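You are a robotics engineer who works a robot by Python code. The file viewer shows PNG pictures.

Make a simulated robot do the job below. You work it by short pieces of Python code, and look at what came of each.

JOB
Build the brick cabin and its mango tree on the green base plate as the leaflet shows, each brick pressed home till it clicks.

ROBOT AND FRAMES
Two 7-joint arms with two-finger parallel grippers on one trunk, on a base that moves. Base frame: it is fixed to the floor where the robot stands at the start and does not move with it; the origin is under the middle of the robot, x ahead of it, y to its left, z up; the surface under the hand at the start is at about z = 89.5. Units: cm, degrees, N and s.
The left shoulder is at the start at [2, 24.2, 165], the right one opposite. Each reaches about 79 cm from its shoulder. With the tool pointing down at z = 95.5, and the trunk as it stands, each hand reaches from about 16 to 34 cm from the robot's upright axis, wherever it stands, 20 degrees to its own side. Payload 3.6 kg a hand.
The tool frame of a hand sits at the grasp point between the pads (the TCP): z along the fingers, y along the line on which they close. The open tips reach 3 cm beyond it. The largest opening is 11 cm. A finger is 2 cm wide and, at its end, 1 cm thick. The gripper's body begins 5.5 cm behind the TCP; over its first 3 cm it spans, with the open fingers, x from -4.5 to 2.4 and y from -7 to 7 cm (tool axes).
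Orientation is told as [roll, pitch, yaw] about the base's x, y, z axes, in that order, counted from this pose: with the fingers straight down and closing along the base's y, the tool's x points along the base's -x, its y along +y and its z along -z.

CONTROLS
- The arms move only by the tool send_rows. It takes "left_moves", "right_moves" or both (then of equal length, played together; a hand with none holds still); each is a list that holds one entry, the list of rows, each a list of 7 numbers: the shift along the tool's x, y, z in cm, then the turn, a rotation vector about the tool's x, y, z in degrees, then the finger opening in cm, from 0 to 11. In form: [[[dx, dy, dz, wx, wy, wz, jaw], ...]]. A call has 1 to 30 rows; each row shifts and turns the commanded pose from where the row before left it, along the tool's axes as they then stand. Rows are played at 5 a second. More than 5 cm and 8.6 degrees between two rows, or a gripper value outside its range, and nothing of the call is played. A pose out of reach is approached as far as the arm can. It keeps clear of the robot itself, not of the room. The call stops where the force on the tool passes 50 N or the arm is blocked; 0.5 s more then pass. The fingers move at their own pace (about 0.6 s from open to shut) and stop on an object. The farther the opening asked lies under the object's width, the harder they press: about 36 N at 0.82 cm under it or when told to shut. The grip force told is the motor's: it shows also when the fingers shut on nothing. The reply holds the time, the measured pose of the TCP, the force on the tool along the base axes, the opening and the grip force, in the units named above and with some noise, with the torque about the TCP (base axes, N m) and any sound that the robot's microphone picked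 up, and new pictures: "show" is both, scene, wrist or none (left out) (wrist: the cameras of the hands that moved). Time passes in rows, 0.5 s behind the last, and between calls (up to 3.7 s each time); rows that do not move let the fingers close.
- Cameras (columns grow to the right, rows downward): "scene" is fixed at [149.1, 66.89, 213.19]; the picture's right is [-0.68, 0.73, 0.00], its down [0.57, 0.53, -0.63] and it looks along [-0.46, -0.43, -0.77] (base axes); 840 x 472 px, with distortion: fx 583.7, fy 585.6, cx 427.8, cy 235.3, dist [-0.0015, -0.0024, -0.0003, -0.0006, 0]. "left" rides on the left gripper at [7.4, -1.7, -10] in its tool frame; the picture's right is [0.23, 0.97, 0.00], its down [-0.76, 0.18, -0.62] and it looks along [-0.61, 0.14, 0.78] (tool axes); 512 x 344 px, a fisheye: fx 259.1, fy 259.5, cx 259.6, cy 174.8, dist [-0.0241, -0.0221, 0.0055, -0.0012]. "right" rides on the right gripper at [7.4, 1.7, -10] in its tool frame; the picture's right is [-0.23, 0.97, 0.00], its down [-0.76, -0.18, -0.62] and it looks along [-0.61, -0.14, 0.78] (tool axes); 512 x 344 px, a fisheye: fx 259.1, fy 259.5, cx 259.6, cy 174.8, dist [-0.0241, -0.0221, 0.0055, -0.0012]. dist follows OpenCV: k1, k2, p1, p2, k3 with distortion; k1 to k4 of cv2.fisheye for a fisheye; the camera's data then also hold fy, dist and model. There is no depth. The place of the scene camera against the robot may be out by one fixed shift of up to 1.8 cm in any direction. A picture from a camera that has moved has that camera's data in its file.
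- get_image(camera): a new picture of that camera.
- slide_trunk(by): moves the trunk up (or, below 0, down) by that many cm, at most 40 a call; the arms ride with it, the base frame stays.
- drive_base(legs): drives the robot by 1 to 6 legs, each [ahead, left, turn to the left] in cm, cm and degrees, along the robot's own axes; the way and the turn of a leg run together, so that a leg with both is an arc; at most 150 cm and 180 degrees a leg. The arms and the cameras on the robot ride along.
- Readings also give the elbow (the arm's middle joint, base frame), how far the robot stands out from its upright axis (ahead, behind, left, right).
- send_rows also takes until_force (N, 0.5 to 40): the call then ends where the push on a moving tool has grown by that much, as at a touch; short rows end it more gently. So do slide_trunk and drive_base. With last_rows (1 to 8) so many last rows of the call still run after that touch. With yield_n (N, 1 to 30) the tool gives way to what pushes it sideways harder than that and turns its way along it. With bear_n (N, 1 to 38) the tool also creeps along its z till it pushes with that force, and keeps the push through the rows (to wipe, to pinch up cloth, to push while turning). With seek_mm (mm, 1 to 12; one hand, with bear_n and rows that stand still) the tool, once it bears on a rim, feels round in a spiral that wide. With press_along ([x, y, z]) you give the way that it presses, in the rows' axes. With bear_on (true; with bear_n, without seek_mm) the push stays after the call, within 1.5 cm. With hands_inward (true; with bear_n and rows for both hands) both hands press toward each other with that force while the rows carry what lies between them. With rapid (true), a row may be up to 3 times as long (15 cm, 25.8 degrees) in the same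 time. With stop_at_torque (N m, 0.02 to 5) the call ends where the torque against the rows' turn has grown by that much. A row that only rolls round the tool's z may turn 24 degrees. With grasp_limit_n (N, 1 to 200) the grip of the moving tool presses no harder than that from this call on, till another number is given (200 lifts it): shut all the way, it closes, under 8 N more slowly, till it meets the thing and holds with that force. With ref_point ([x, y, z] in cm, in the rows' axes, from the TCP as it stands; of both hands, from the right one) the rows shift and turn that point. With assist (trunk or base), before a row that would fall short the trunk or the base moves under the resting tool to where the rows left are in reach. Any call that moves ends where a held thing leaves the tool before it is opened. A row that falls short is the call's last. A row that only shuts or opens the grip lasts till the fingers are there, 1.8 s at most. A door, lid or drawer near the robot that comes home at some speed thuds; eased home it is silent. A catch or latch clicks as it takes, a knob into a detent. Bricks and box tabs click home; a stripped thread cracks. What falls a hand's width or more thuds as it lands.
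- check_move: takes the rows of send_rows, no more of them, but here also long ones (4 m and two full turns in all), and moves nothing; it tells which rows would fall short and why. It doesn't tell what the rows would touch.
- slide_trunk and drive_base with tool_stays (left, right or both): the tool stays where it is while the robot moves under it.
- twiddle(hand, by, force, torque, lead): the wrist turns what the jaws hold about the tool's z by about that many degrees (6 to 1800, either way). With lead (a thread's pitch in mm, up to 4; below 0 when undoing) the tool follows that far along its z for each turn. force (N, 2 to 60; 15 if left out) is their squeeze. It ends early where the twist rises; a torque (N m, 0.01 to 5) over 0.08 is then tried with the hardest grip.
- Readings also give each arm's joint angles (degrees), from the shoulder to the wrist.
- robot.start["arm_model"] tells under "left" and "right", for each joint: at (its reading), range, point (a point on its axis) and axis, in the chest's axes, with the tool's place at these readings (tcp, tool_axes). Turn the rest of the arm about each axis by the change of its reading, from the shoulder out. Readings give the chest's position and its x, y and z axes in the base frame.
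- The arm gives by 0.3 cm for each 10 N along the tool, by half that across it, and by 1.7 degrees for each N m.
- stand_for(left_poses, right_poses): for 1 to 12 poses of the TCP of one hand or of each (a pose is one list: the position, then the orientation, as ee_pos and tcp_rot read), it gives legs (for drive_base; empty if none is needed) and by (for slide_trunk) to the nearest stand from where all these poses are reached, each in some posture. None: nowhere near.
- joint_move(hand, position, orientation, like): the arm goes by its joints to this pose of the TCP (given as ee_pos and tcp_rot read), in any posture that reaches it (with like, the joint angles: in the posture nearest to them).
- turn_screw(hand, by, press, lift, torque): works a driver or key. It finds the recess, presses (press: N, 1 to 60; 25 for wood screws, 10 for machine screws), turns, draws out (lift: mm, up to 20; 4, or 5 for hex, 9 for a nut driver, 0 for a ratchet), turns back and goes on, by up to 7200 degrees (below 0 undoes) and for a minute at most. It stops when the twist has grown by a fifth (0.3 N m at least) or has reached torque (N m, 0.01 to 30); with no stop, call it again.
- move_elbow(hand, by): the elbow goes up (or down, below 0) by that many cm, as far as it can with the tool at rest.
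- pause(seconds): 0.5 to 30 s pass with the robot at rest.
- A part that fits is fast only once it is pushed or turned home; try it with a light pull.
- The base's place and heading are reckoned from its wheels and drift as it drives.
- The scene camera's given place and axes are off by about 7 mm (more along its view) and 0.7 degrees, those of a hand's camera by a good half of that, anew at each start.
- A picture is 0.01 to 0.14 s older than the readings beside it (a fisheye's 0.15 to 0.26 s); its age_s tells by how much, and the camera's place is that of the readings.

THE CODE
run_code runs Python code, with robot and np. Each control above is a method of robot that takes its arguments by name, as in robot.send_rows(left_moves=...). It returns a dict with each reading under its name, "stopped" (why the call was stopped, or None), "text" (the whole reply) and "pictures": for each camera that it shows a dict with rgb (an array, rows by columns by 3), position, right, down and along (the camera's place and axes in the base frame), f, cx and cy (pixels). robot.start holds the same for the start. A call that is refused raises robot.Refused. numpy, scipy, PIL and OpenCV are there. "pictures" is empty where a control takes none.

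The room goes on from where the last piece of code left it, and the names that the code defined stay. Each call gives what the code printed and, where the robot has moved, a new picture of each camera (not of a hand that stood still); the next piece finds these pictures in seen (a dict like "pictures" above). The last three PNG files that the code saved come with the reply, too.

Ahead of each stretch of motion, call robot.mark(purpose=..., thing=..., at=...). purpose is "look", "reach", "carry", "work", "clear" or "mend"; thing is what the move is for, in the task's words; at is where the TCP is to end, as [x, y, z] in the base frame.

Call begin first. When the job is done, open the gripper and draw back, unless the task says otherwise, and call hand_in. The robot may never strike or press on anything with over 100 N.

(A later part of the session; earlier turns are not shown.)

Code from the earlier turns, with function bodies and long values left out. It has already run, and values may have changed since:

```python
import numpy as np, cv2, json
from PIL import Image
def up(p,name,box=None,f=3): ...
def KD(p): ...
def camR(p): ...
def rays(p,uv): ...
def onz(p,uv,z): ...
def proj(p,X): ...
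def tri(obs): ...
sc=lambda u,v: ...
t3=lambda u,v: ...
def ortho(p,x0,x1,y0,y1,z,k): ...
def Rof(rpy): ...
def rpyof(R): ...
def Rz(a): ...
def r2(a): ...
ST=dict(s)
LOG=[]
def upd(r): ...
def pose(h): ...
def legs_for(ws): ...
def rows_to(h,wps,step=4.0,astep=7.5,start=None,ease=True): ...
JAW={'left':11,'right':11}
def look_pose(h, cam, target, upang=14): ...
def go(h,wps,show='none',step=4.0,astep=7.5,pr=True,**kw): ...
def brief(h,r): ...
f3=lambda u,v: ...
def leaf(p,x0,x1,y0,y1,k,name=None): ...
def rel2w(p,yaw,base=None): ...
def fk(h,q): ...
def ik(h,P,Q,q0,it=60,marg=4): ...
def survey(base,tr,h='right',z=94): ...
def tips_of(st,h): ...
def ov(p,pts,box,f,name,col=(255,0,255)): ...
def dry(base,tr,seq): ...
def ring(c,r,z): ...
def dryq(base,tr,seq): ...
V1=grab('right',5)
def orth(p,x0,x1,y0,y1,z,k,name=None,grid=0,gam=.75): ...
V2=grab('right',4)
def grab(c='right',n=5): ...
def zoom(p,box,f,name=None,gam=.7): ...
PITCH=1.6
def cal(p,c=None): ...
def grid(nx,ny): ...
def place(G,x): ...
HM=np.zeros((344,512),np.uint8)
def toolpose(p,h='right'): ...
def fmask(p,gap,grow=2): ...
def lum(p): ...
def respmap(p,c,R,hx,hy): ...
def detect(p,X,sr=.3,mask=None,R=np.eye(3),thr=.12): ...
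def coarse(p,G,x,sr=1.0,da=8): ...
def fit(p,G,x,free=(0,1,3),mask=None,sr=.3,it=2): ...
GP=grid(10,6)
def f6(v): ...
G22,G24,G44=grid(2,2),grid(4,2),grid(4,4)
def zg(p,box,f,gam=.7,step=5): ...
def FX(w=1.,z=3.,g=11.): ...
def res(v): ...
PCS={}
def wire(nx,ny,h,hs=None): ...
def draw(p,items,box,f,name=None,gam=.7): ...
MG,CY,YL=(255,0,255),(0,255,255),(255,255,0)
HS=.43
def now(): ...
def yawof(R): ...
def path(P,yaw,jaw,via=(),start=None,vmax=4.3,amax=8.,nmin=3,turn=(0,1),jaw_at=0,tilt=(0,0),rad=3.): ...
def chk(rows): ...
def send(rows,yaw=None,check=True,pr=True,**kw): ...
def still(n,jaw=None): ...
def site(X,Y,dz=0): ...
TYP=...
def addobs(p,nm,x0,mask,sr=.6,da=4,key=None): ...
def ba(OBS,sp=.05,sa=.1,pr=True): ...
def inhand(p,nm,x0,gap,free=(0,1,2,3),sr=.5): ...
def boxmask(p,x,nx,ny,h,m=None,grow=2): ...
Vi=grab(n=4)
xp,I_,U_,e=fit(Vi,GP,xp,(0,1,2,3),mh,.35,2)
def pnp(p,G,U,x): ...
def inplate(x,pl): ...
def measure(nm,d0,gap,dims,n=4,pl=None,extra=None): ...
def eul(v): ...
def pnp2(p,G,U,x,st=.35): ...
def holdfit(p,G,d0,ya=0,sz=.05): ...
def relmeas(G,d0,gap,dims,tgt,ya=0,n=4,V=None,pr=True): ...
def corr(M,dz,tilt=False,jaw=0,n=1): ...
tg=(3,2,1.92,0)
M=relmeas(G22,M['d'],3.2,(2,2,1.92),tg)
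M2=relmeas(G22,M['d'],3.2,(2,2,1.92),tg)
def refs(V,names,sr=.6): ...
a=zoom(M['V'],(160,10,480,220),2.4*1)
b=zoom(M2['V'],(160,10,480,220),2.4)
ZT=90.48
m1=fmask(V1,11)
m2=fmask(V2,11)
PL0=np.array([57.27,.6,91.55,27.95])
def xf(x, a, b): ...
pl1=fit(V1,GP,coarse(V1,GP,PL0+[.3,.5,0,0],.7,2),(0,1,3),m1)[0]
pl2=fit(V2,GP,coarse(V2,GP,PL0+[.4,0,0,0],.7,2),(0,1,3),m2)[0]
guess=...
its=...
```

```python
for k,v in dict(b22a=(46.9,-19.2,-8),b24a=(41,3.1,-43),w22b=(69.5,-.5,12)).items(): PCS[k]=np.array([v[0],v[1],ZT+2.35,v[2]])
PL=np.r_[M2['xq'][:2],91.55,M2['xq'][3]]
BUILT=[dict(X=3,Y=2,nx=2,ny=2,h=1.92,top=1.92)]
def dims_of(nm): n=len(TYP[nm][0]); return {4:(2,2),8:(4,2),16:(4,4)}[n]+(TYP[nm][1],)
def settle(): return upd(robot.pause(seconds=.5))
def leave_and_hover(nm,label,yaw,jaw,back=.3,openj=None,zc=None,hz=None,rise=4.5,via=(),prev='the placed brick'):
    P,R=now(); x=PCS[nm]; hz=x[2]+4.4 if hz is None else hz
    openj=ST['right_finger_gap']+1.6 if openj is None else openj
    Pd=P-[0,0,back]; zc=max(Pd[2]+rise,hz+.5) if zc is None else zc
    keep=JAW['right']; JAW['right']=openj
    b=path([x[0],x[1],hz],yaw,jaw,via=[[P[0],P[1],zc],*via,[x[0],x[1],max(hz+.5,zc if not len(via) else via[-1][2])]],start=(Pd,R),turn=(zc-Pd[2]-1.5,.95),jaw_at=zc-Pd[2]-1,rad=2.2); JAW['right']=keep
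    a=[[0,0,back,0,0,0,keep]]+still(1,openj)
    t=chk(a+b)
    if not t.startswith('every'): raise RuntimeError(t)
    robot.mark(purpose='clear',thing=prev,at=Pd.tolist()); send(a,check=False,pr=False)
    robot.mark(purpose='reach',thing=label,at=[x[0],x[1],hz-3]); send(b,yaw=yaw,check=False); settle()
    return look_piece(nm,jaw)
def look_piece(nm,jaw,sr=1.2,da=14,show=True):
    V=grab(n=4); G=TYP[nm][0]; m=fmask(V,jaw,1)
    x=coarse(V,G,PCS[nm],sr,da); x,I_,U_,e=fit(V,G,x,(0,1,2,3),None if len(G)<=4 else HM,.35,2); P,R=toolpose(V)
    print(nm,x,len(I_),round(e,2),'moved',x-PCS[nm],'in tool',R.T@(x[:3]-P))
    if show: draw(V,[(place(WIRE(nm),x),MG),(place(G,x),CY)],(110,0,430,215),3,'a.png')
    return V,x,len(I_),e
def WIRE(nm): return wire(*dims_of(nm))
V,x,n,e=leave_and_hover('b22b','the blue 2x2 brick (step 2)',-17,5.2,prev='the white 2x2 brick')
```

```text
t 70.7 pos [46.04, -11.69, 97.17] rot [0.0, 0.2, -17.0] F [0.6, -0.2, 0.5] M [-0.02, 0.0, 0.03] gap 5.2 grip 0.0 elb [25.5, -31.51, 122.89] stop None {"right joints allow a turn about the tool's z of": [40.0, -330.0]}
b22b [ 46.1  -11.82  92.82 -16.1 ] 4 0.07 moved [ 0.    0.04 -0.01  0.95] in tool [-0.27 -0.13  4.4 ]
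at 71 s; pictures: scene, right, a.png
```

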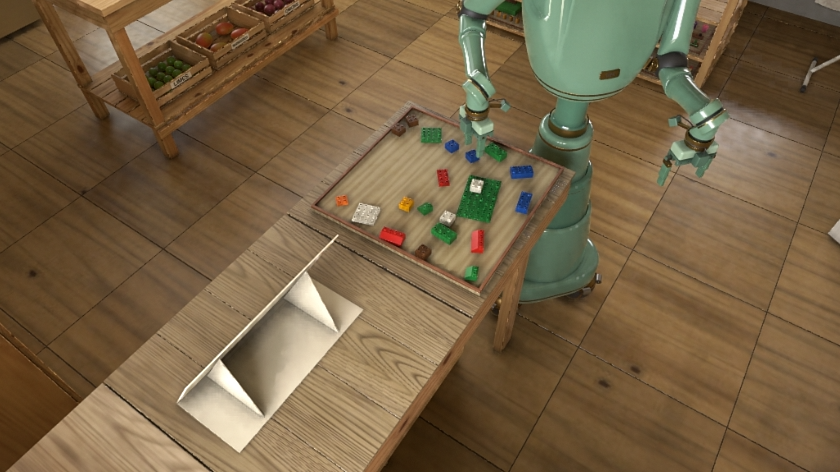

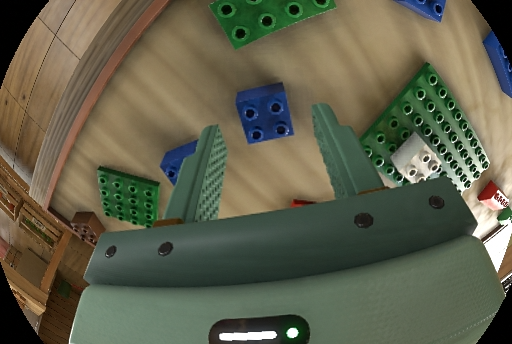

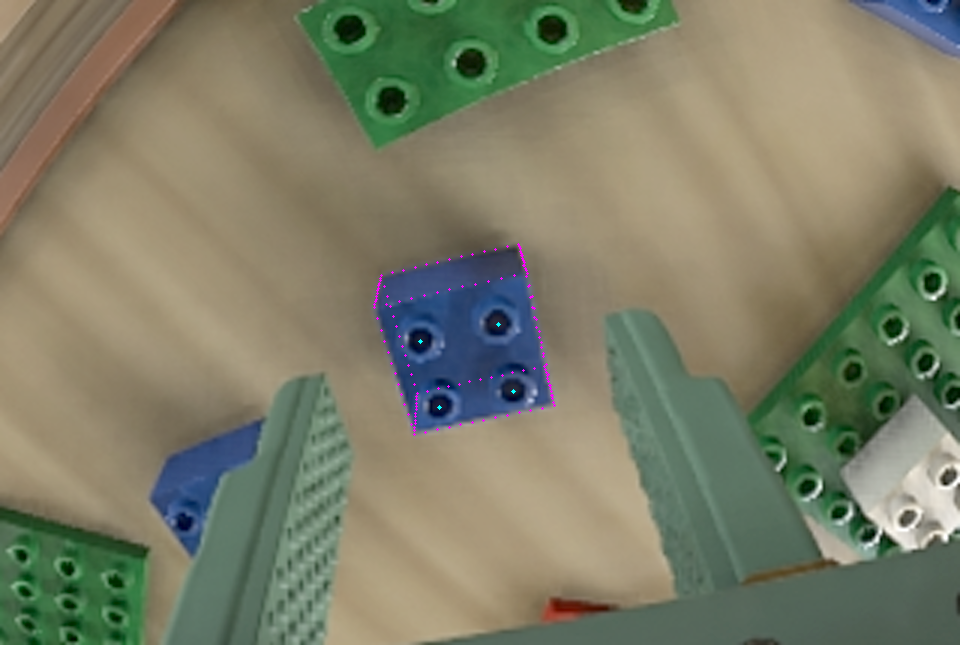

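```python
def model():
    H=np.zeros((10,6)); S=np.ones((10,6),bool); boxes=[]
    for b in BUILT:
        x0,x1,y0,y1=[int(round(v)) for v in(b['X']-b['nx']/2,b['X']+b['nx']/2,b['Y']-b['ny']/2,b['Y']+b['ny']/2)]
        H[x0:x1,y0:y1]=b['top']; S[x0:x1,y0:y1]=True
        if 'bare' in b: S[b['bare'],y0:y1]=False
        boxes.append((np.array([(x0-5)*PITCH,(y0-3)*PITCH,b['top']-HS-b['h']]),np.array([(x1-5)*PITCH,(y1-3)*PITCH,b['top']-HS])))
    G=[[(i-4.5)*PITCH,(j-2.5)*PITCH,H[i,j]] for i in range(10) for j in range(6) if S[i,j]]
    return np.array(G),boxes
def visible(p,pl):
    G,boxes=model(); c=Rz(pl[3]).T@(cal(p)['position']-pl[:3]); ok=np.ones(len(G),bool); D=c-G
    for lo,hi in boxes:
        lo=lo-[.45,.45,0]; hi=hi+[.45,.45,.38]
        t0=(lo-G)/D; t1=(hi-G)/D; a=np.minimum(t0,t1).max(1); b=np.maximum(t0,t1).min(1)
        ok&=~((a<b)&(b>0)&(G[:,2]<hi[2]))
    ok&=D[:,2]/np.linalg.norm(D,axis=1)>.55
    return G[ok]
def platefit(V,m,sr=.4,da=2,pl=None):
    pl=PL if pl is None else pl
    G=visible(V,pl); uv=np.round(proj(cal(V),place(G,pl))).astype(int)
    k=(uv[:,0]>8)&(uv[:,0]<503)&(uv[:,1]>8)&(uv[:,1]<335); G=G[k]; uv=uv[k]; G=G[m[uv[:,1],uv[:,0]]==0]
    # coarse: the level with most studs in view
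    lv=np.unique(G[:,2]); z=lv[np.argmax([(G[:,2]==a).sum()*(1+a/3) for a in lv])]; g=G[G[:,2]==z]; c=g.mean(0)
    y=coarse(V,g-c,np.r_[place(c[None],pl)[0],pl[3]],sr,da); x=np.r_[y[:3]-Rz(y[3])@c,y[3]]
    x,I_,U_,e=fit(V,G,x,(0,1,2,3),m,.3,2)
    rs=np.linalg.norm(proj(cal(V),place(G[I_],x))-U_,axis=1); k=rs<max(.7,2.5*np.median(rs))
    w,e=pnp2(V,G[I_][k],U_[k],x); return x,w,G[I_][k],e
def relmeas(G,d0,gap,dims,tgt,ya=0,n=4,V=None,pr=True,show=False,sr=.4):
    V=grab(n=n) if V is None else V; P,R=toolpose(V); h=dims[2]
    v,k,e=holdfit(V,G,d0,ya); xh=np.r_[P+R@v[:3],yawof(R)+ya]
    m=boxmask(V,xh,*dims,fmask(V,gap,4))
    xq,w,Gs,e2=platefit(V,m,sr); Rp=eul(w[3:])
    b=Rp.T@(P+R@(v[:3]+[0,0,h+HS])-w[:3])
    err=b-np.array([(tgt[0]-5)*PITCH,(tgt[1]-3)*PITCH,tgt[2]-h-HS]); e3=rpyof(Rp.T@R); e3[2]=(e3[2]+v[3]-tgt[3]+180)%360-180
    if pr: print('d',v,k,round(e,2),'| plate',w,len(Gs),round(e2,2),'| ERR',np.round(err,3).tolist(),'tilt,yaw',e3)
    if show: draw(V,[(place(wire(*dims),xh),MG),(place(G,xh),CY),(Gs@Rp.T+w[:3],YL)],(110,0,430,215),3,'a.png')
    return dict(V=V,d=v[:3],w=w,Rp=Rp,err=err,e3=e3,P=P,R=R,xq=xq,xh=xh,bot=v[:3]+[0,0,h+HS],n=len(Gs),e=e2,k=k,eh=e)
HELD={}
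def grasp(nm,label,x,yaw,dz=1.4,dx=0.):
    R=Rof([0,0,yaw]); T=x[:3]+[0,0,dz]-R@[dx,0,0]; j=JAW['right']; P,_=now()
    robot.mark(purpose='reach',thing=label,at=T.tolist())
    r=send(path(T,yaw,j,via=[np.r_[T[:2],T[2]+.6*(P[2]-T[2])]],vmax=1.6,rad=.6,turn=(0,.5))+still(1,0),yaw=yaw)
    ya=round((x[3]-yaw)/90)*90
    V=grab(n=3); v,k,e=holdfit(V,GH(nm),np.array([dx,-.03,dz]),ya,sz=.1); print('held',v,k,round(e,2),'ya',ya)
    HELD.update(nm=nm,label=label,d=v[:3],ya=ya,gap=r['right_finger_gap']+.14,ok=(k>=2 and e<.35 and r['right_grip_force']>25))
    return r
def GH(nm): return TYP[nm][0]
def carry(tg,yaw,up,off=(0,0),zc=None,via=(),show=True):
    P,R=now(); nm=HELD['nm']; Q=Rof([0,0,yaw]); T=site(tg[0],tg[1],tg[2])-Q@HELD['d']
    H=T+Rz(PL[3])@[off[0],off[1],up]; zc=max(P[2]+4,H[2]+1.2) if zc is None else zc
    robot.mark(purpose='carry',thing=HELD['label'],at=T.tolist())
    send(path(H,yaw,0,via=[[P[0],P[1],zc],*via,[H[0],H[1],zc if not len(via) else via[-1][2]]],turn=(2.5,.93),rad=2.2),yaw=yaw); settle()
    HELD['tg']=tg
    return meas(show=show,sr=.7)
def meas(**k):
    global PL
    M=relmeas(GH(HELD['nm']),HELD['d'],HELD['gap'],dims_of(HELD['nm']),HELD['tg'],HELD['ya'],**k)
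    if M['n']>=6 and M['e']<.3: PL=M['xq'].copy()
    return M
xq,w,Gs,e=platefit(V,fmask(V,5.2,4)); print(xq,w,len(Gs),e); PL=xq
grasp('b22b','the blue 2x2 brick (step 2)',x,x[3])
if HELD['ok']: M=carry((1,2,1.92,0),PL[3],2.9,off=(-.25,0))
```

```text
[57.25  0.37 91.53 27.6 ] [57.24  0.36 91.53  0.14  0.17 27.6 ] 28 0.07127457254363752
t 72.9 pos [46.22, -11.9, 94.24] rot [0.1, 0.1, -16.1] F [-0.3, 0.0, 0.8] M [0.0, 0.0, -0.02] gap 3.04 grip 35.6 elb [26.43, -31.29, 121.65] stop None {"right joints allow a turn about the tool's z of": [40.0, -330.0]}
held [-0.01 -0.03  1.4   0.2 ] 4 0.28 ya 0
t 75.4 pos [52.41, -4.02, 97.76] rot [-0.1, 0.2, 27.3] F [-0.3, -0.3, 0.7] M [0.03, 0.0, 0.01] gap 3.04 grip 35.6 elb [38.02, -29.04, 119.65] stop None {"right joints allow a turn about the tool's z of": [90.0, -270.0]}
d [-0.01 -0.04  1.4   0.12] 4 0.22 | plate [57.52  0.31 91.61  0.03  0.24 27.45] 12 0.1 | ERR [-0.101, -0.035, 2.891] tilt,yaw [ 0.03 -0.08  0.01]
at 76 s; pictures: scene, right, a.png
```

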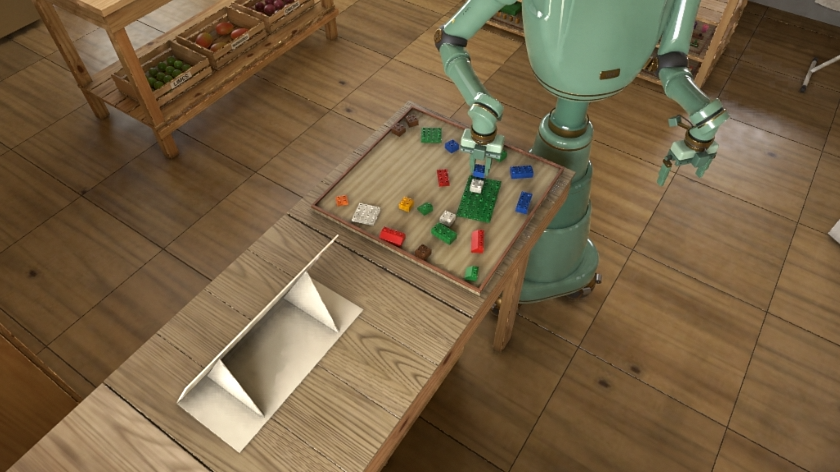

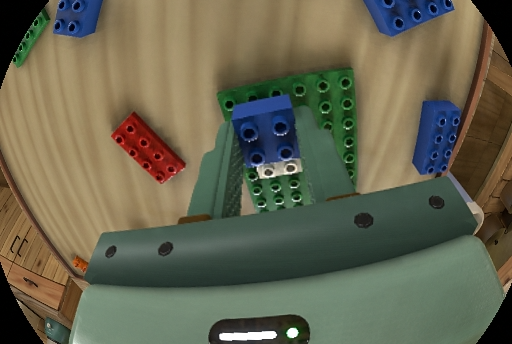

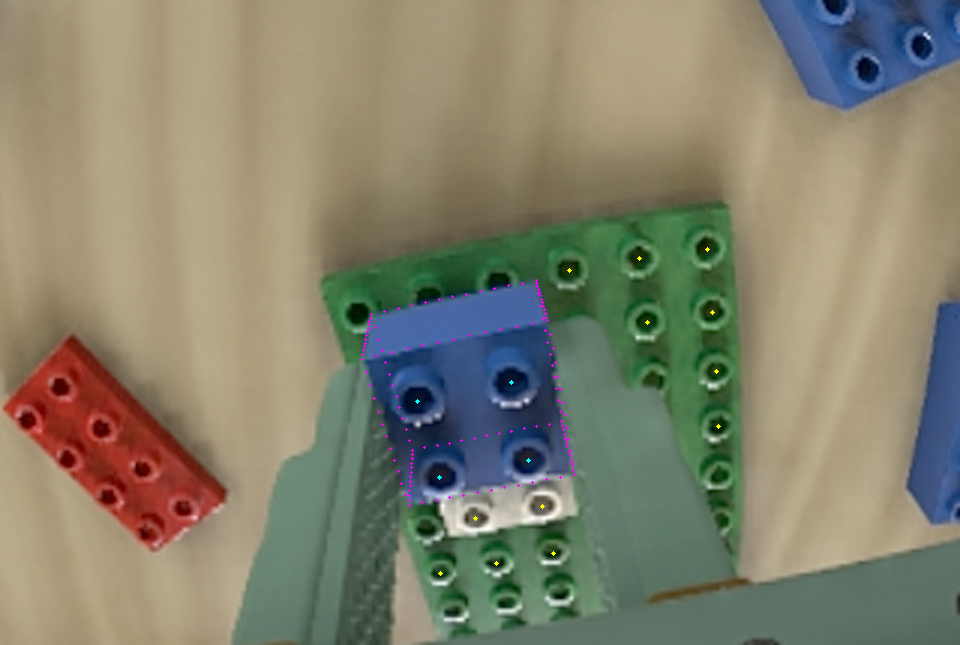

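```python
def lower(M,up=.8,off=(0,0),tilt=False):
    N=dict(M); N['err']=M['err']-[off[0],off[1],0]; dz=up-M['err'][2]
    rows=corr(N,dz*.25,tilt=tilt); k=max(1,int(np.ceil(-dz*.75/.5)))
    rows+=[[0,0,-dz*.75/k,0,0,0,0]]*k
    r=send(rows,check=False,until_force=4,pr=False)
    if r['stopped']: print('TOUCH',r['stopped'])
    settle(); return meas()
def press(M,F=25,step=.12,first=None):
    z=M['err'][2]; robot.mark(purpose='work',thing='press '+HELD['label']+' home',at=(M['P']-[0,0,z]).tolist())
    d0=max(0,z-.62) if first is None else first
    n=int(np.ceil((z-d0+F/30+.25)/step))
    r=send(corr(M,-d0)+[[0,0,step,0,0,0,0]]*n,check=False,until_force=F,pr=False)
    print('press: heard',r.get('heard'),'| stop',(r['stopped'] or '')[:34],'F',r['right_force'],'pos',r['right_ee_pos'],'gap',r['right_finger_gap'])
    M=meas(); M['heard']=r.get('heard'); return M
def pull(M,up=.3):
    robot.mark(purpose='work',thing='check '+HELD['label']+' with a light pull',at=(M['P']+[0,0,up]).tolist())
    r=send([[0,0,-up/2,0,0,0,0]]*2+still(2),check=False,until_force=5,pr=False); print('pull: F',r.get('right_mean force'),r['stopped'],r.get('heard'))
    N=meas(); N['holds']=abs(N['err'][2]-M['err'][2])<.07; print('holds',N['holds']); return N
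def done(**k):
    nx,ny,h=dims_of(HELD['nm']); tg=HELD['tg']
    if round((HELD['ya']+tg[3])/90)%2: nx,ny=ny,nx
    BUILT.append(dict(X=tg[0],Y=tg[1],nx=nx,ny=ny,h=h,top=tg[2],**k)); print(BUILT[-1])
def finish(M,F=25,tol=.22,**k):
    if not(np.hypot(*M['err'][:2])<tol and M['e']<.3 and M['n']>=4): print('NOT PRESSED'); return M
    M=press(M,F)
    if M['heard'] and 'click' in M['heard'] and abs(M['err'][2])<.15:
        M=pull(M)
        if M['holds']: done(**k)
    return M
M=lower(M,off=(-.1,0))
M=finish(M)
```

```text
d [-0.01 -0.04  1.4   0.15] 4 0.22 | plate [57.51  0.37 91.59 -0.03  0.32 27.63] 9 0.1 | ERR [-0.208, -0.096, 0.733] tilt,yaw [ 0.04 -0.07 -0.08]
NOT PRESSED
at 78 s; pictures: scene, right
```

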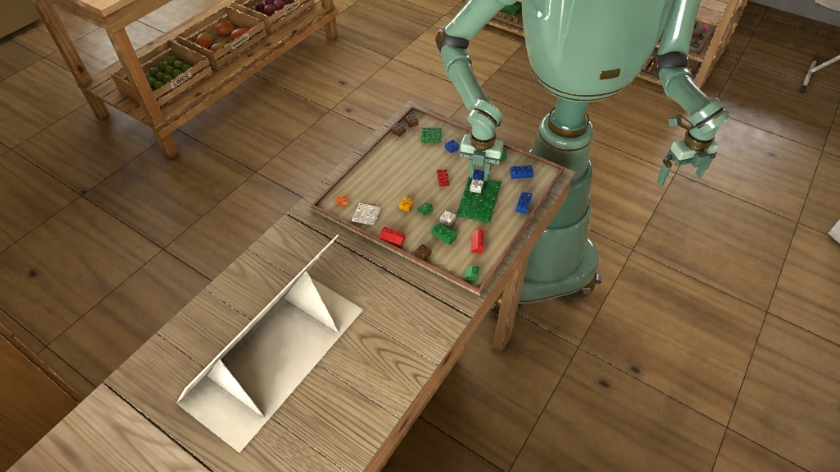

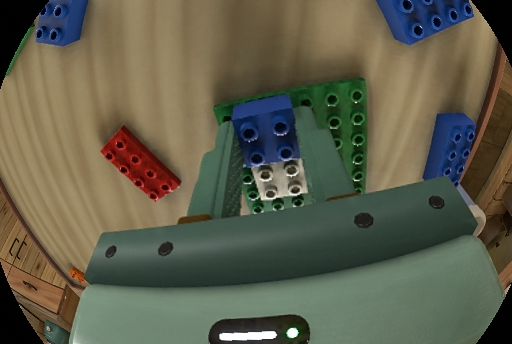

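```python
def nudge(M,dz=-.05,tilt=False):
    send(corr(M,dz,tilt=tilt),check=False,pr=False); settle(); return meas()
M=nudge(M)
M=finish(M,tol=.13)
```

```text
d [-0.01 -0.04  1.4   0.14] 4 0.22 | plate [57.43  0.35 91.54 -0.15  0.16 27.4 ] 9 0.09 | ERR [-0.025, 0.039, 0.695] tilt,yaw [0.3  0.03 0.04]
press: heard click | stop stopped in row 15 (right hand): th F [0.1, -0.2, 0.2] pos [52.61, -3.93, 94.76] gap 3.04
d [-0.01 -0.04  1.4   0.1 ] 4 0.19 | plate [57.44  0.31 91.55 -0.09  0.22 27.68] 7 0.06 | ERR [-0.009, 0.018, -0.025] tilt,yaw [ 0.13  0.01 -0.19]
pull: F [-0.2, 0.43, -0.35] None None
d [-0.01 -0.04  1.41  0.11] 4 0.2 | plate [57.5   0.17 91.98 -0.02  0.2  27.69] 7 0.06 | ERR [-0.009, 0.017, -0.026] tilt,yaw [ 0.14  0.03 -0.2 ]
holds True
{'X': 1, 'Y': 2, 'nx': 2, 'ny': 2, 'h': 1.92, 'top': 1.92}
at 83 s; pictures: scene, right
```

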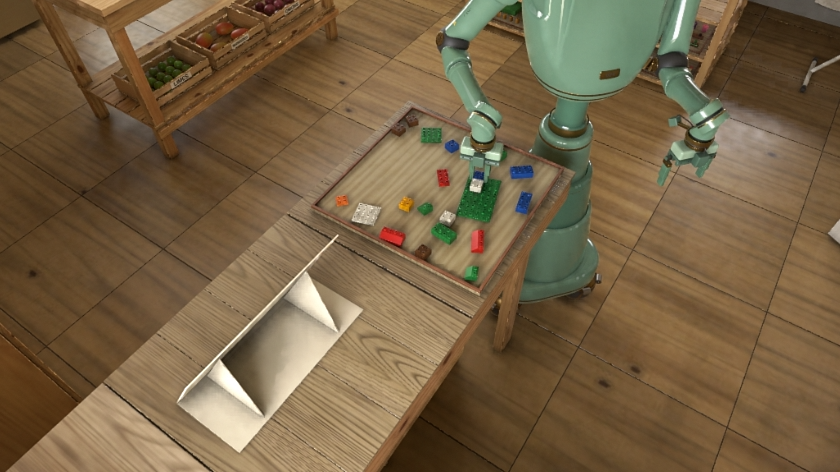

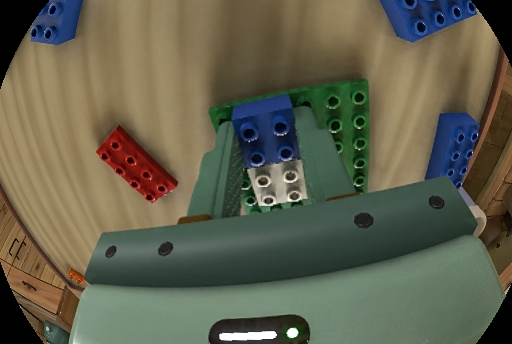

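```python
PL[2]=91.55
V,x,n,e=leave_and_hover('b24b','the blue 2x4 brick (step 2)',113.3,8.4,prev='the blue 2x2 brick')
```

```text
t 87.6 pos [50.58, 10.96, 96.99] rot [0.0, 0.3, 113.5] F [0.2, -1.3, -0.3] M [0.04, -0.01, -0.02] gap 8.44 grip 0.1 elb [47.26, -17.79, 118.02] stop None {"right joints allow a turn about the tool's z of": [140.0, -190.0]}
b24b [50.63 10.96 92.78 23.71] 8 0.15 moved [ 0.08  0.23 -0.04  0.59] in tool [-0.06  0.07  4.24]
at 88 s; pictures: scene, right, a.png
```

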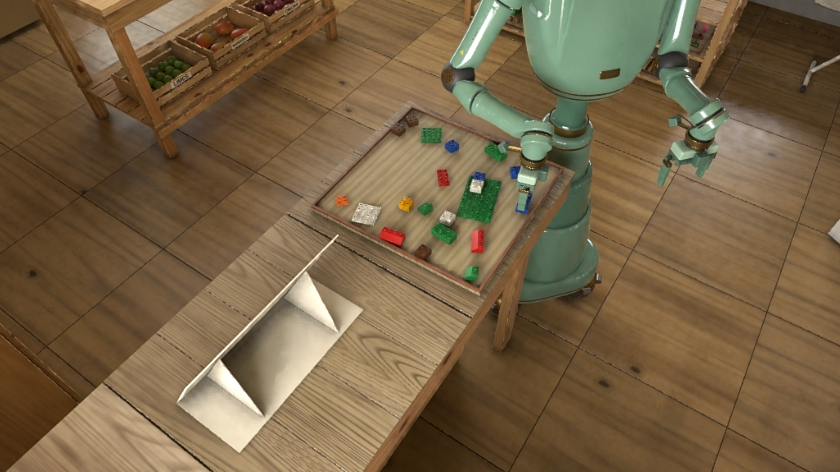

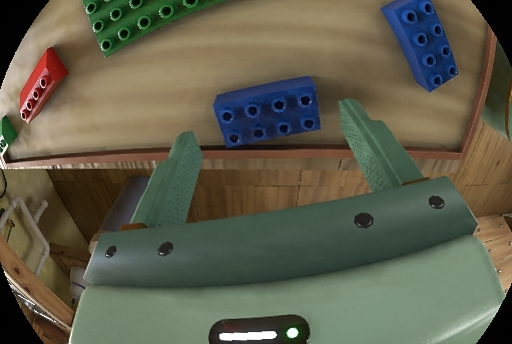

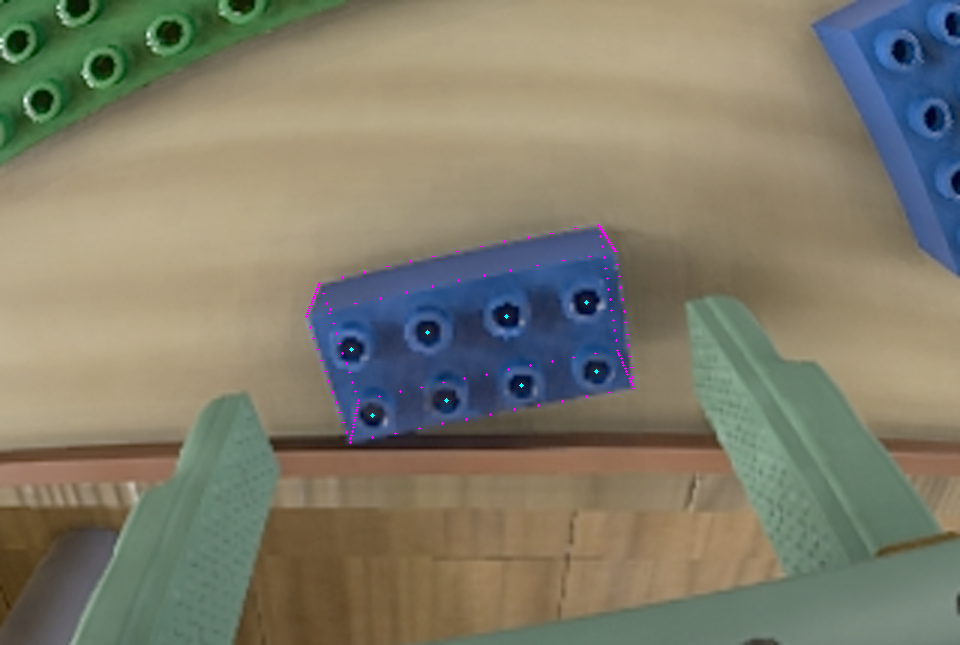

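```python
grasp('b24b','the blue 2x4 brick (step 2)',x,x[3]+90)
if HELD['ok']: M=carry((2,4,1.92,90),PL[3]+90,2.9,off=(0,.25))
```

```text
t 89.9 pos [50.61, 10.89, 94.12] rot [0.1, 0.1, 113.5] F [0.0, 0.4, 0.7] M [0.04, 0.05, -0.02] gap 6.26 grip 36.2 elb [47.36, -17.44, 117.51] stop None {"right joints allow a turn about the tool's z of": [130.0, -190.0]}
held [-0.09 -0.04  1.36 -0.13] 8 0.19 ya -90
t 91.4 pos [52.13, -0.52, 97.69] rot [-0.5, -0.1, 118.0] F [0.9, -0.3, 0.0] M [0.02, -0.01, -0.02] gap 6.26 grip 36.1 elb [48.82, -28.75, 123.83] stop None {"right joints allow a turn about the tool's z of": [180.0, -180.0]}
d [-0.1  -0.03  1.37 -0.22] 8 0.36 | plate [57.57  0.56 91.55  0.12 -0.03 27.56] 39 0.12 | ERR [-0.319, -0.064, 2.918] tilt,yaw [-0.45  0.02  0.13]
at 92 s; pictures: scene, right, a.png
```

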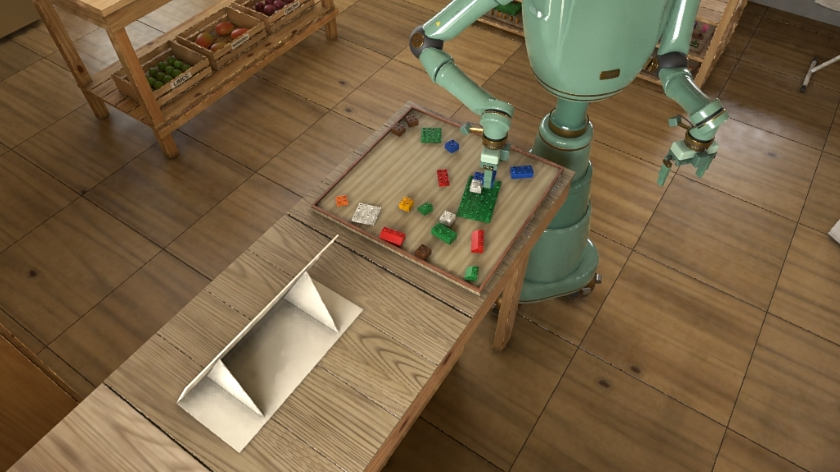

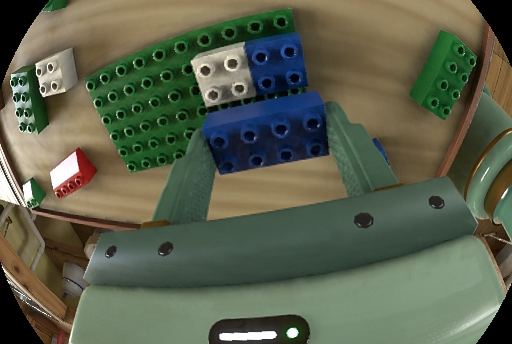

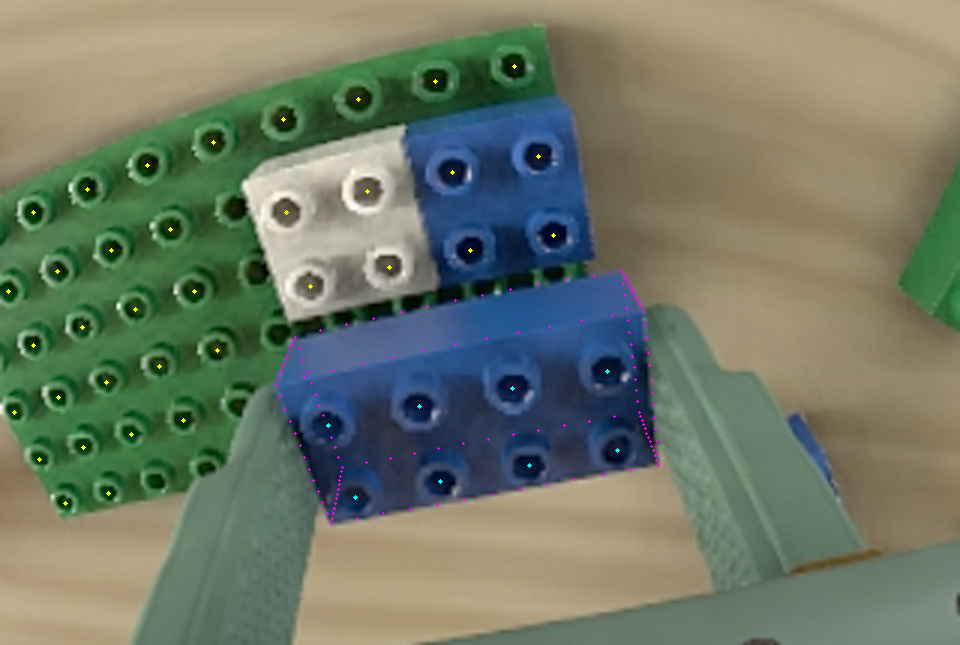

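```python
def seat(M,off=None,F=25,tilt=None,**k):
    if off is not None:
        M=lower(M,off=off,tilt=np.abs(M['e3'][:2]).max()>.4 if tilt is None else tilt)
        if M['err'][2]>1.2: print('blocked'); return M
    for i in range(2):
        if np.hypot(*M['err'][:2])<.12 and abs(M['e3'][2])<.6: break
        if M['e']>.3 or M['n']<4 or np.hypot(*M['err'][:2])>.7: print('doubt'); return M
        M=nudge(M,dz=-max(.03,M['err'][2]-.75),tilt=np.abs(M['e3'][:2]).max()>.5)
    return finish(M,F=F,tol=.13,**k)
M=seat(M,off=(0,.2),F=30)
```

```text
d [-0.1  -0.03  1.38 -0.21] 8 0.31 | plate [57.64  0.43 91.54 -0.04 -0.04 27.52] 40 0.1 | ERR [0.017, 0.39, 0.733] tilt,yaw [ 0.16 -0.2  -0.19]
d [-0.1  -0.03  1.37 -0.21] 8 0.3 | plate [57.62  0.4  91.53  0.08 -0.02 27.65] 34 0.11 | ERR [0.049, -0.0, 0.804] tilt,yaw [ 0.19 -0.14 -0.32]
press: heard None | stop stopped in row 16 (right hand): th F [0.2, 0.0, 1.0] pos [52.29, -0.38, 94.7] gap 6.26
d [-0.1  -0.03  1.37 -0.26] 8 0.26 | plate [57.72  0.48 91.56 -0.08 -0.06 28.07] 34 0.11 | ERR [-0.003, 0.035, -0.055] tilt,yaw [-0.41 -0.04 -0.29]
at 99 s; pictures: scene, right
```

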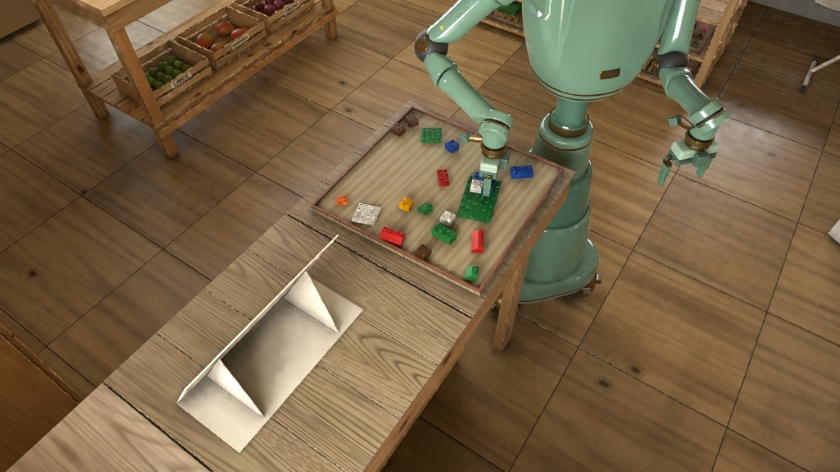

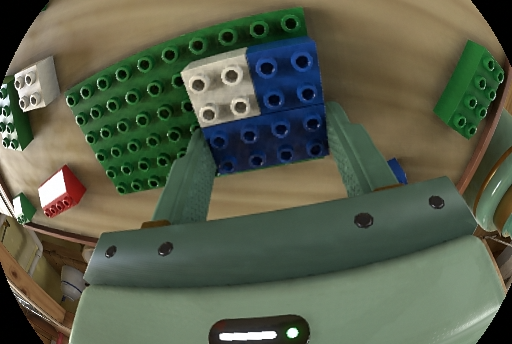

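```python
print(LOG[-1]['text'][-500:])
robot.mark(purpose='work',thing='press the blue 2x4 brick (step 2) home',at=M['P'].tolist())
r=send(still(3),check=False,bear_n=38)
M=meas()
```

```text
.06, -27.71, 122.39]
right joints allow a turn about the tool's z of: [170.0, -180.0]
trunk travel left (down, up): [-56.4, 19.9]
robot x, y, heading: [11.55, -1.28, 59.5]
stands out: [44.4, 31.7, 29.9, 52.5]
chest position: [11.66, -0.5, 145.22]
chest axes: [[0.5119, 0.859, -0.012], [-0.859, 0.5119, -0.0003], [0.0059, 0.0105, 0.9999]]
stopped in row 16 (right hand): the force on the tool changed by as much as was asked; the commanded pose now lies on the row's line, as far along as the tool got
t 99.5 pos [52.36, -0.5, 94.65] rot [-0.5, 0.0, 118.0] F [1.2, -2.8, 38.2] M [-0.15, -0.11, -0.04] gap 6.26 grip 35.7 elb [47.72, -27.36, 122.53] stop None {'left_mean force': [-0.21, 0.13, 0.2], 'right_mean force': [1.31, -2.12, 24.92], "right joints allow a turn about the tool's z of": [160.0, -180.0]}
d [-0.1  -0.03  1.36 -0.24] 8 0.27 | plate [57.68  0.52 91.53  0.08 -0.09 28.03] 34 0.11 | ERR [-0.004, 0.034, -0.054] tilt,yaw [-0.4  -0.07 -0.28]
at 100 s; pictures: scene
```

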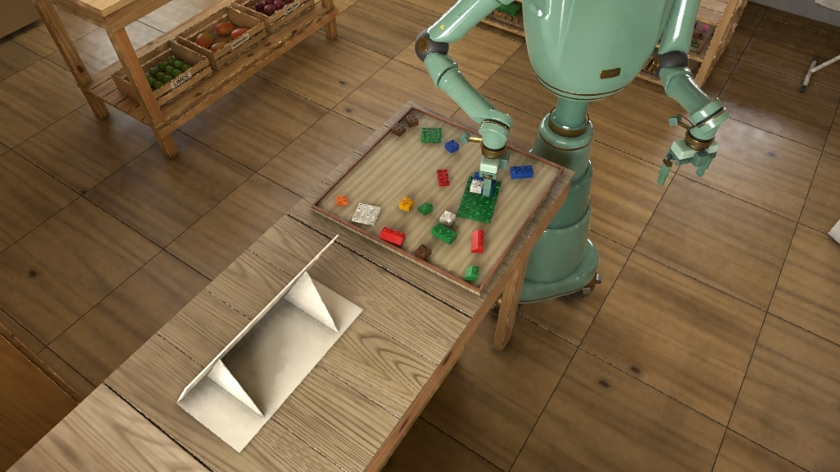

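```python
r=settle(); brief('right',r)
Fz=r['right_mean force'][2]
if Fz>3:
    r=send([[0,0,-Fz*.03/2,0,0,0,0]]*2,check=False)
if r['right_force'][2]<6: N=pull(M,up=.4); print(ST['right_ee_pos'],refs(M['V'],['g24a']),refs(N['V'],['g24a']))
```

```text
t 100.0 pos [52.36, -0.5, 94.65] rot [-0.4, 0.0, 118.0] F [0.2, -3.7, 36.9] M [-0.2, -0.06, -0.04] gap 6.26 grip 36.0 elb [47.72, -27.36, 122.53] stop None {'left_mean force': [-0.12, -0.41, 0.03], 'right_mean force': [0.92, -4.02, 37.64]}
t 100.7 pos [52.59, -0.2, 94.82] rot [-0.4, 0.0, 118.1] F [0.5, 1.4, 8.3] M [-0.01, -0.37, -0.02] gap 6.26 grip 35.3 elb [47.78, -27.33, 122.83] stop None {"right joints allow a turn about the tool's z of": [170.0, -180.0]}
at 101 s; pictures: scene
```

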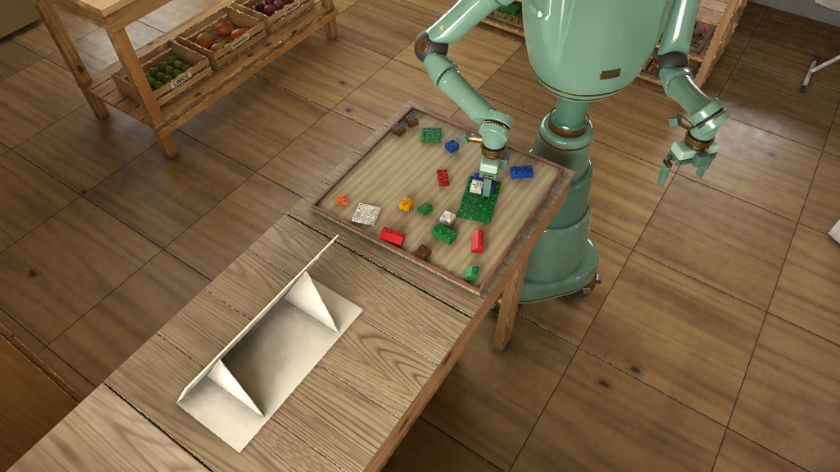

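```python
def pull(M,up=.3):
    robot.mark(purpose='work',thing='check '+HELD['label']+' with a light pull',at=(M['P']+[0,0,.3]).tolist())
    r=send([[0,0,-up/2,0,0,0,0]]*2+still(2),check=False,pr=False); print('pull: F',r.get('right_mean force'),r['stopped'],r.get('heard'),r['right_ee_pos'])
    N=meas(); N['holds']=abs(N['err'][2]-M['err'][2])<.07; print('holds',N['holds'],'rose',round(N['P'][2]-M['P'][2],2)); return N
N=pull(M,up=.55); print(refs(M['V'],['g24a']),refs(N['V'],['g24a']))
```

```text
pull: F [0.02, -0.3, -0.37] None None [52.29, -0.49, 94.91]
d [-0.1  -0.03  1.36 -0.22] 8 0.29 | plate [57.49  0.37 91.56  0.11  0.68 28.03] 32 0.11 | ERR [-0.006, 0.031, -0.032] tilt,yaw [-0.33 -0.13 -0.23]
holds True rose 0.11
{'g24a': array([40.23, -7.87, 92.82, 86.7 ])} {'g24a': array([40.18, -7.84, 92.75, 86.57])}
at 102 s; pictures: scene
```

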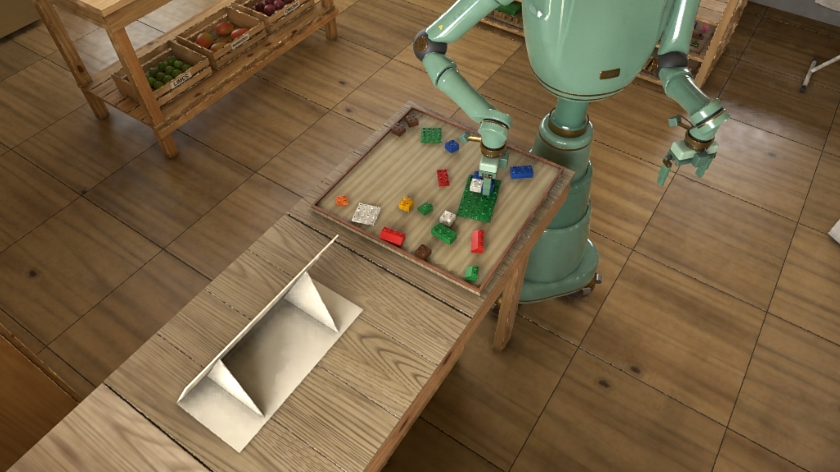

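```python
N2=pull(M,up=.45); print(refs(N2['V'],['g24a']))
zoom(N2['V'],(160,0,400,200),5,'a.png');
```

```text
pull: F [-0.27, -0.14, -0.26] None None [52.27, -0.37, 95.47]
d [-0.1  -0.03  1.36 -0.24] 8 0.3 | plate [57.43  0.41 92.28  0.14  0.5  28.07] 33 0.11 | ERR [-0.006, 0.036, -0.04] tilt,yaw [-0.36 -0.09 -0.27]
holds True rose 0.82
{'g24a': array([40.1 , -7.88, 92.9 , 86.57])}
at 102 s; pictures: scene, right, a.png
```

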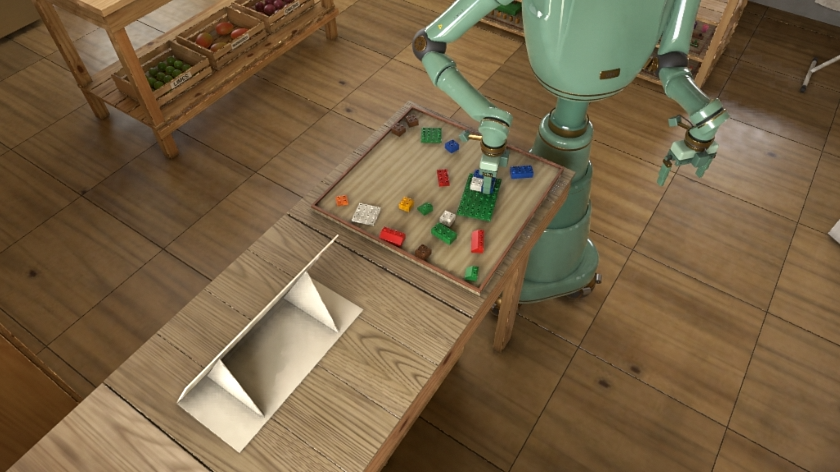

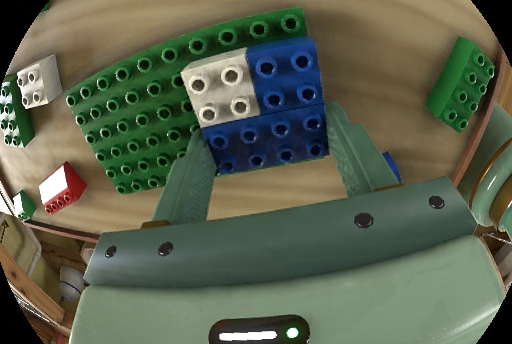

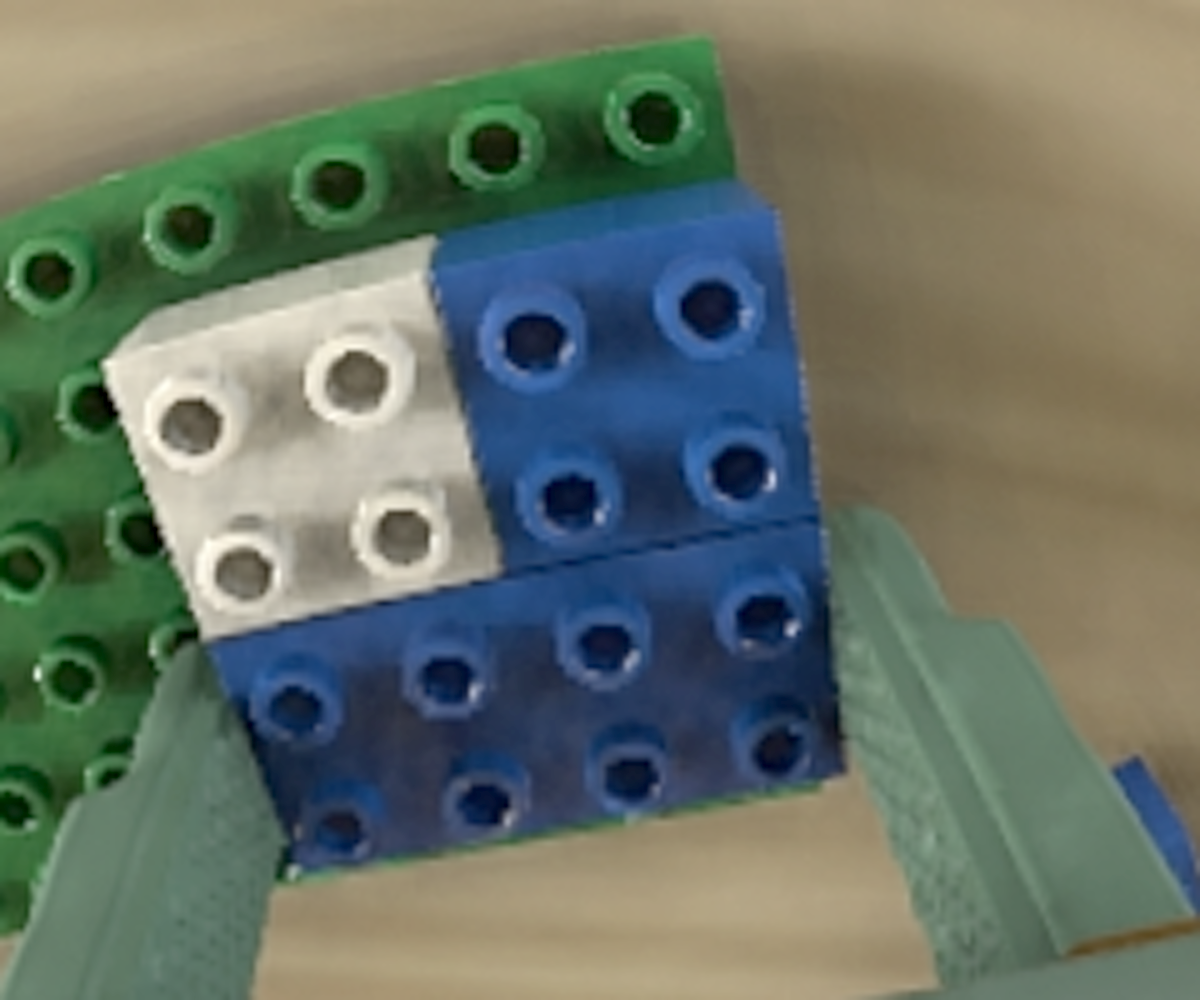

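```python
print([(e['clock'],e['heard']) for e in LOG if 'heard' in e])
done(); PCS['g24a']=np.array([40.15,-7.87,92.83,86.6])
PL=np.array([57.5,.45,91.55,28.05])
V,x,n,e=leave_and_hover('w22b','the white 2x2 brick (step 3)',12,5.0,back=.72,prev='the blue 2x4 brick')
```

```text
[(66.8, 'click'), (82.2, 'click')]
{'X': 2, 'Y': 4, 'nx': 4, 'ny': 2, 'h': 1.92, 'top': 1.92}
t 107.4 pos [69.32, -0.45, 97.06] rot [0.1, 0.0, 12.1] F [-0.5, -0.1, 0.5] M [-0.01, -0.01, -0.02] gap 4.99 grip 0.1 elb [50.12, -21.88, 120.64] stop None {"right joints allow a turn about the tool's z of": [220.0, -250.0]}
w22b [69.71 -0.88 92.86 13.73] 4 0.12 moved [ 0.21 -0.38  0.03  1.73] in tool [-0.35 -0.42  4.32]
at 108 s; pictures: scene, right, a.png
```

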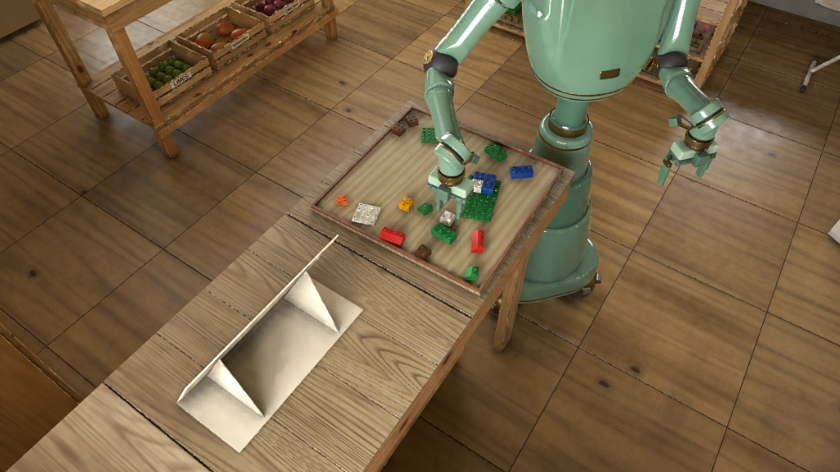

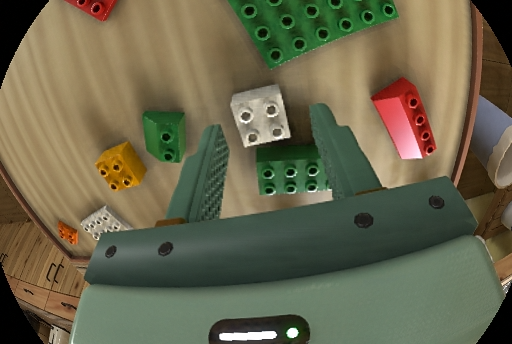

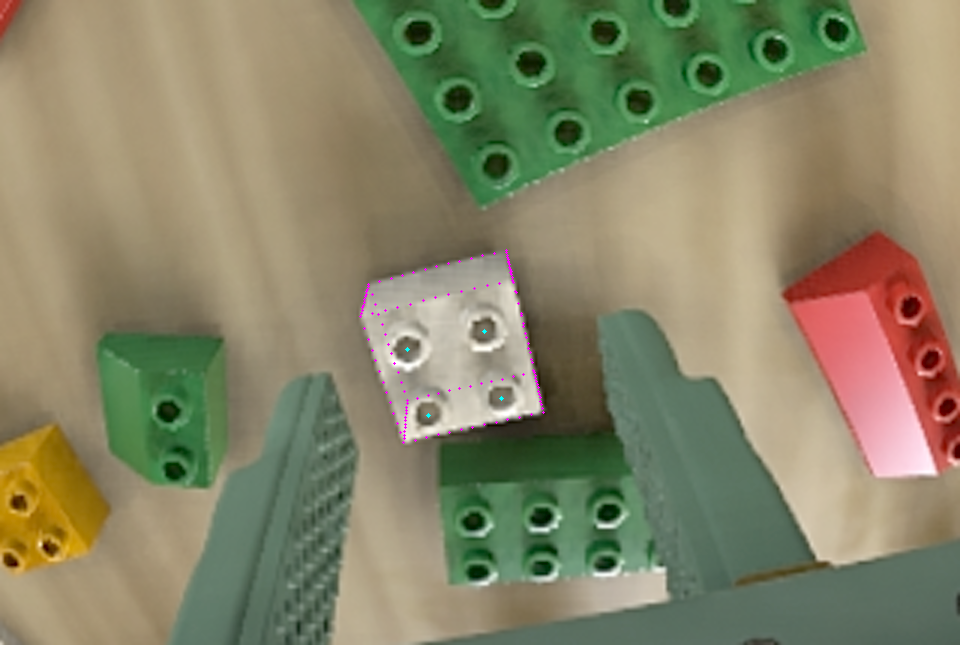

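```python
Vw=V
xq,w,Gs,e=platefit(V,fmask(V,5.2,4),.6); print(xq,len(Gs),e)
if len(Gs)>=6 and e<.25: PL=np.r_[xq[:2],91.55,xq[3]]
grasp('w22b','the white 2x2 brick (step 3)',x,x[3])
if HELD['ok']:
    M=carry((3,2,3.84,0),PL[3],1.1)
    M=seat(M)
```

```text
[57.37  0.14 91.61 28.07] 10 0.07062964876911032
t 109.4 pos [69.66, -0.71, 94.32] rot [0.0, -0.1, 13.3] F [-0.1, 0.6, 1.8] M [-0.01, -0.05, 0.01] gap 3.06 grip 36.1 elb [50.0, -21.08, 120.23] stop None {"right joints allow a turn about the tool's z of": [220.0, -240.0]}
held [ 0.08 -0.03  1.4   0.22] 4 0.19 ya 0
t 111.2 pos [55.44, -2.54, 97.77] rot [-0.3, -0.4, 28.1] F [-0.4, -0.2, -0.5] M [0.03, -0.01, 0.04] gap 3.06 grip 36.3 elb [43.98, -28.88, 121.22] stop None {"right joints allow a turn about the tool's z of": [120.0, -260.0]}
d [ 0.1  -0.04  1.39  0.19] 4 0.16 | plate [57.3   0.32 91.64  0.12  0.11 28.03] 18 0.11 | ERR [0.112, -0.203, 1.021] tilt,yaw [-0.34 -0.31  0.28]
d [ 0.1  -0.04  1.39  0.18] 4 0.18 | plate [57.34  0.38 91.62 -0.04  0.08 28.12] 15 0.12 | ERR [-0.001, -0.021, 0.712] tilt,yaw [-0.24 -0.24  0.25]
press: heard click | stop stopped in row 16 (right hand): th F [-0.5, -0.7, 1.4] pos [55.27, -2.44, 96.82] gap 3.06
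d [ 0.09 -0.04  1.4   0.17] 4 0.17 | plate [57.26  0.29 91.56  0.13  0.   27.86] 15 0.12 | ERR [0.033, 0.003, -0.007] tilt,yaw [-0.27 -0.18 -0.05]
pull: F [0.11, 0.05, -0.31] None None [55.29, -2.6, 97.03]
d [ 0.09 -0.04  1.4   0.18] 4 0.16 | plate [57.15  0.15 91.75  0.04  0.06 27.88] 15 0.1 | ERR [0.03, 0.004, 0.002] tilt,yaw [-0.28 -0.18 -0.04]
holds True rose 0.2
{'X': 3, 'Y': 2, 'nx': 2, 'ny': 2, 'h': 1.92, 'top': 3.84}
at 117 s; pictures: scene, right, a.png
```

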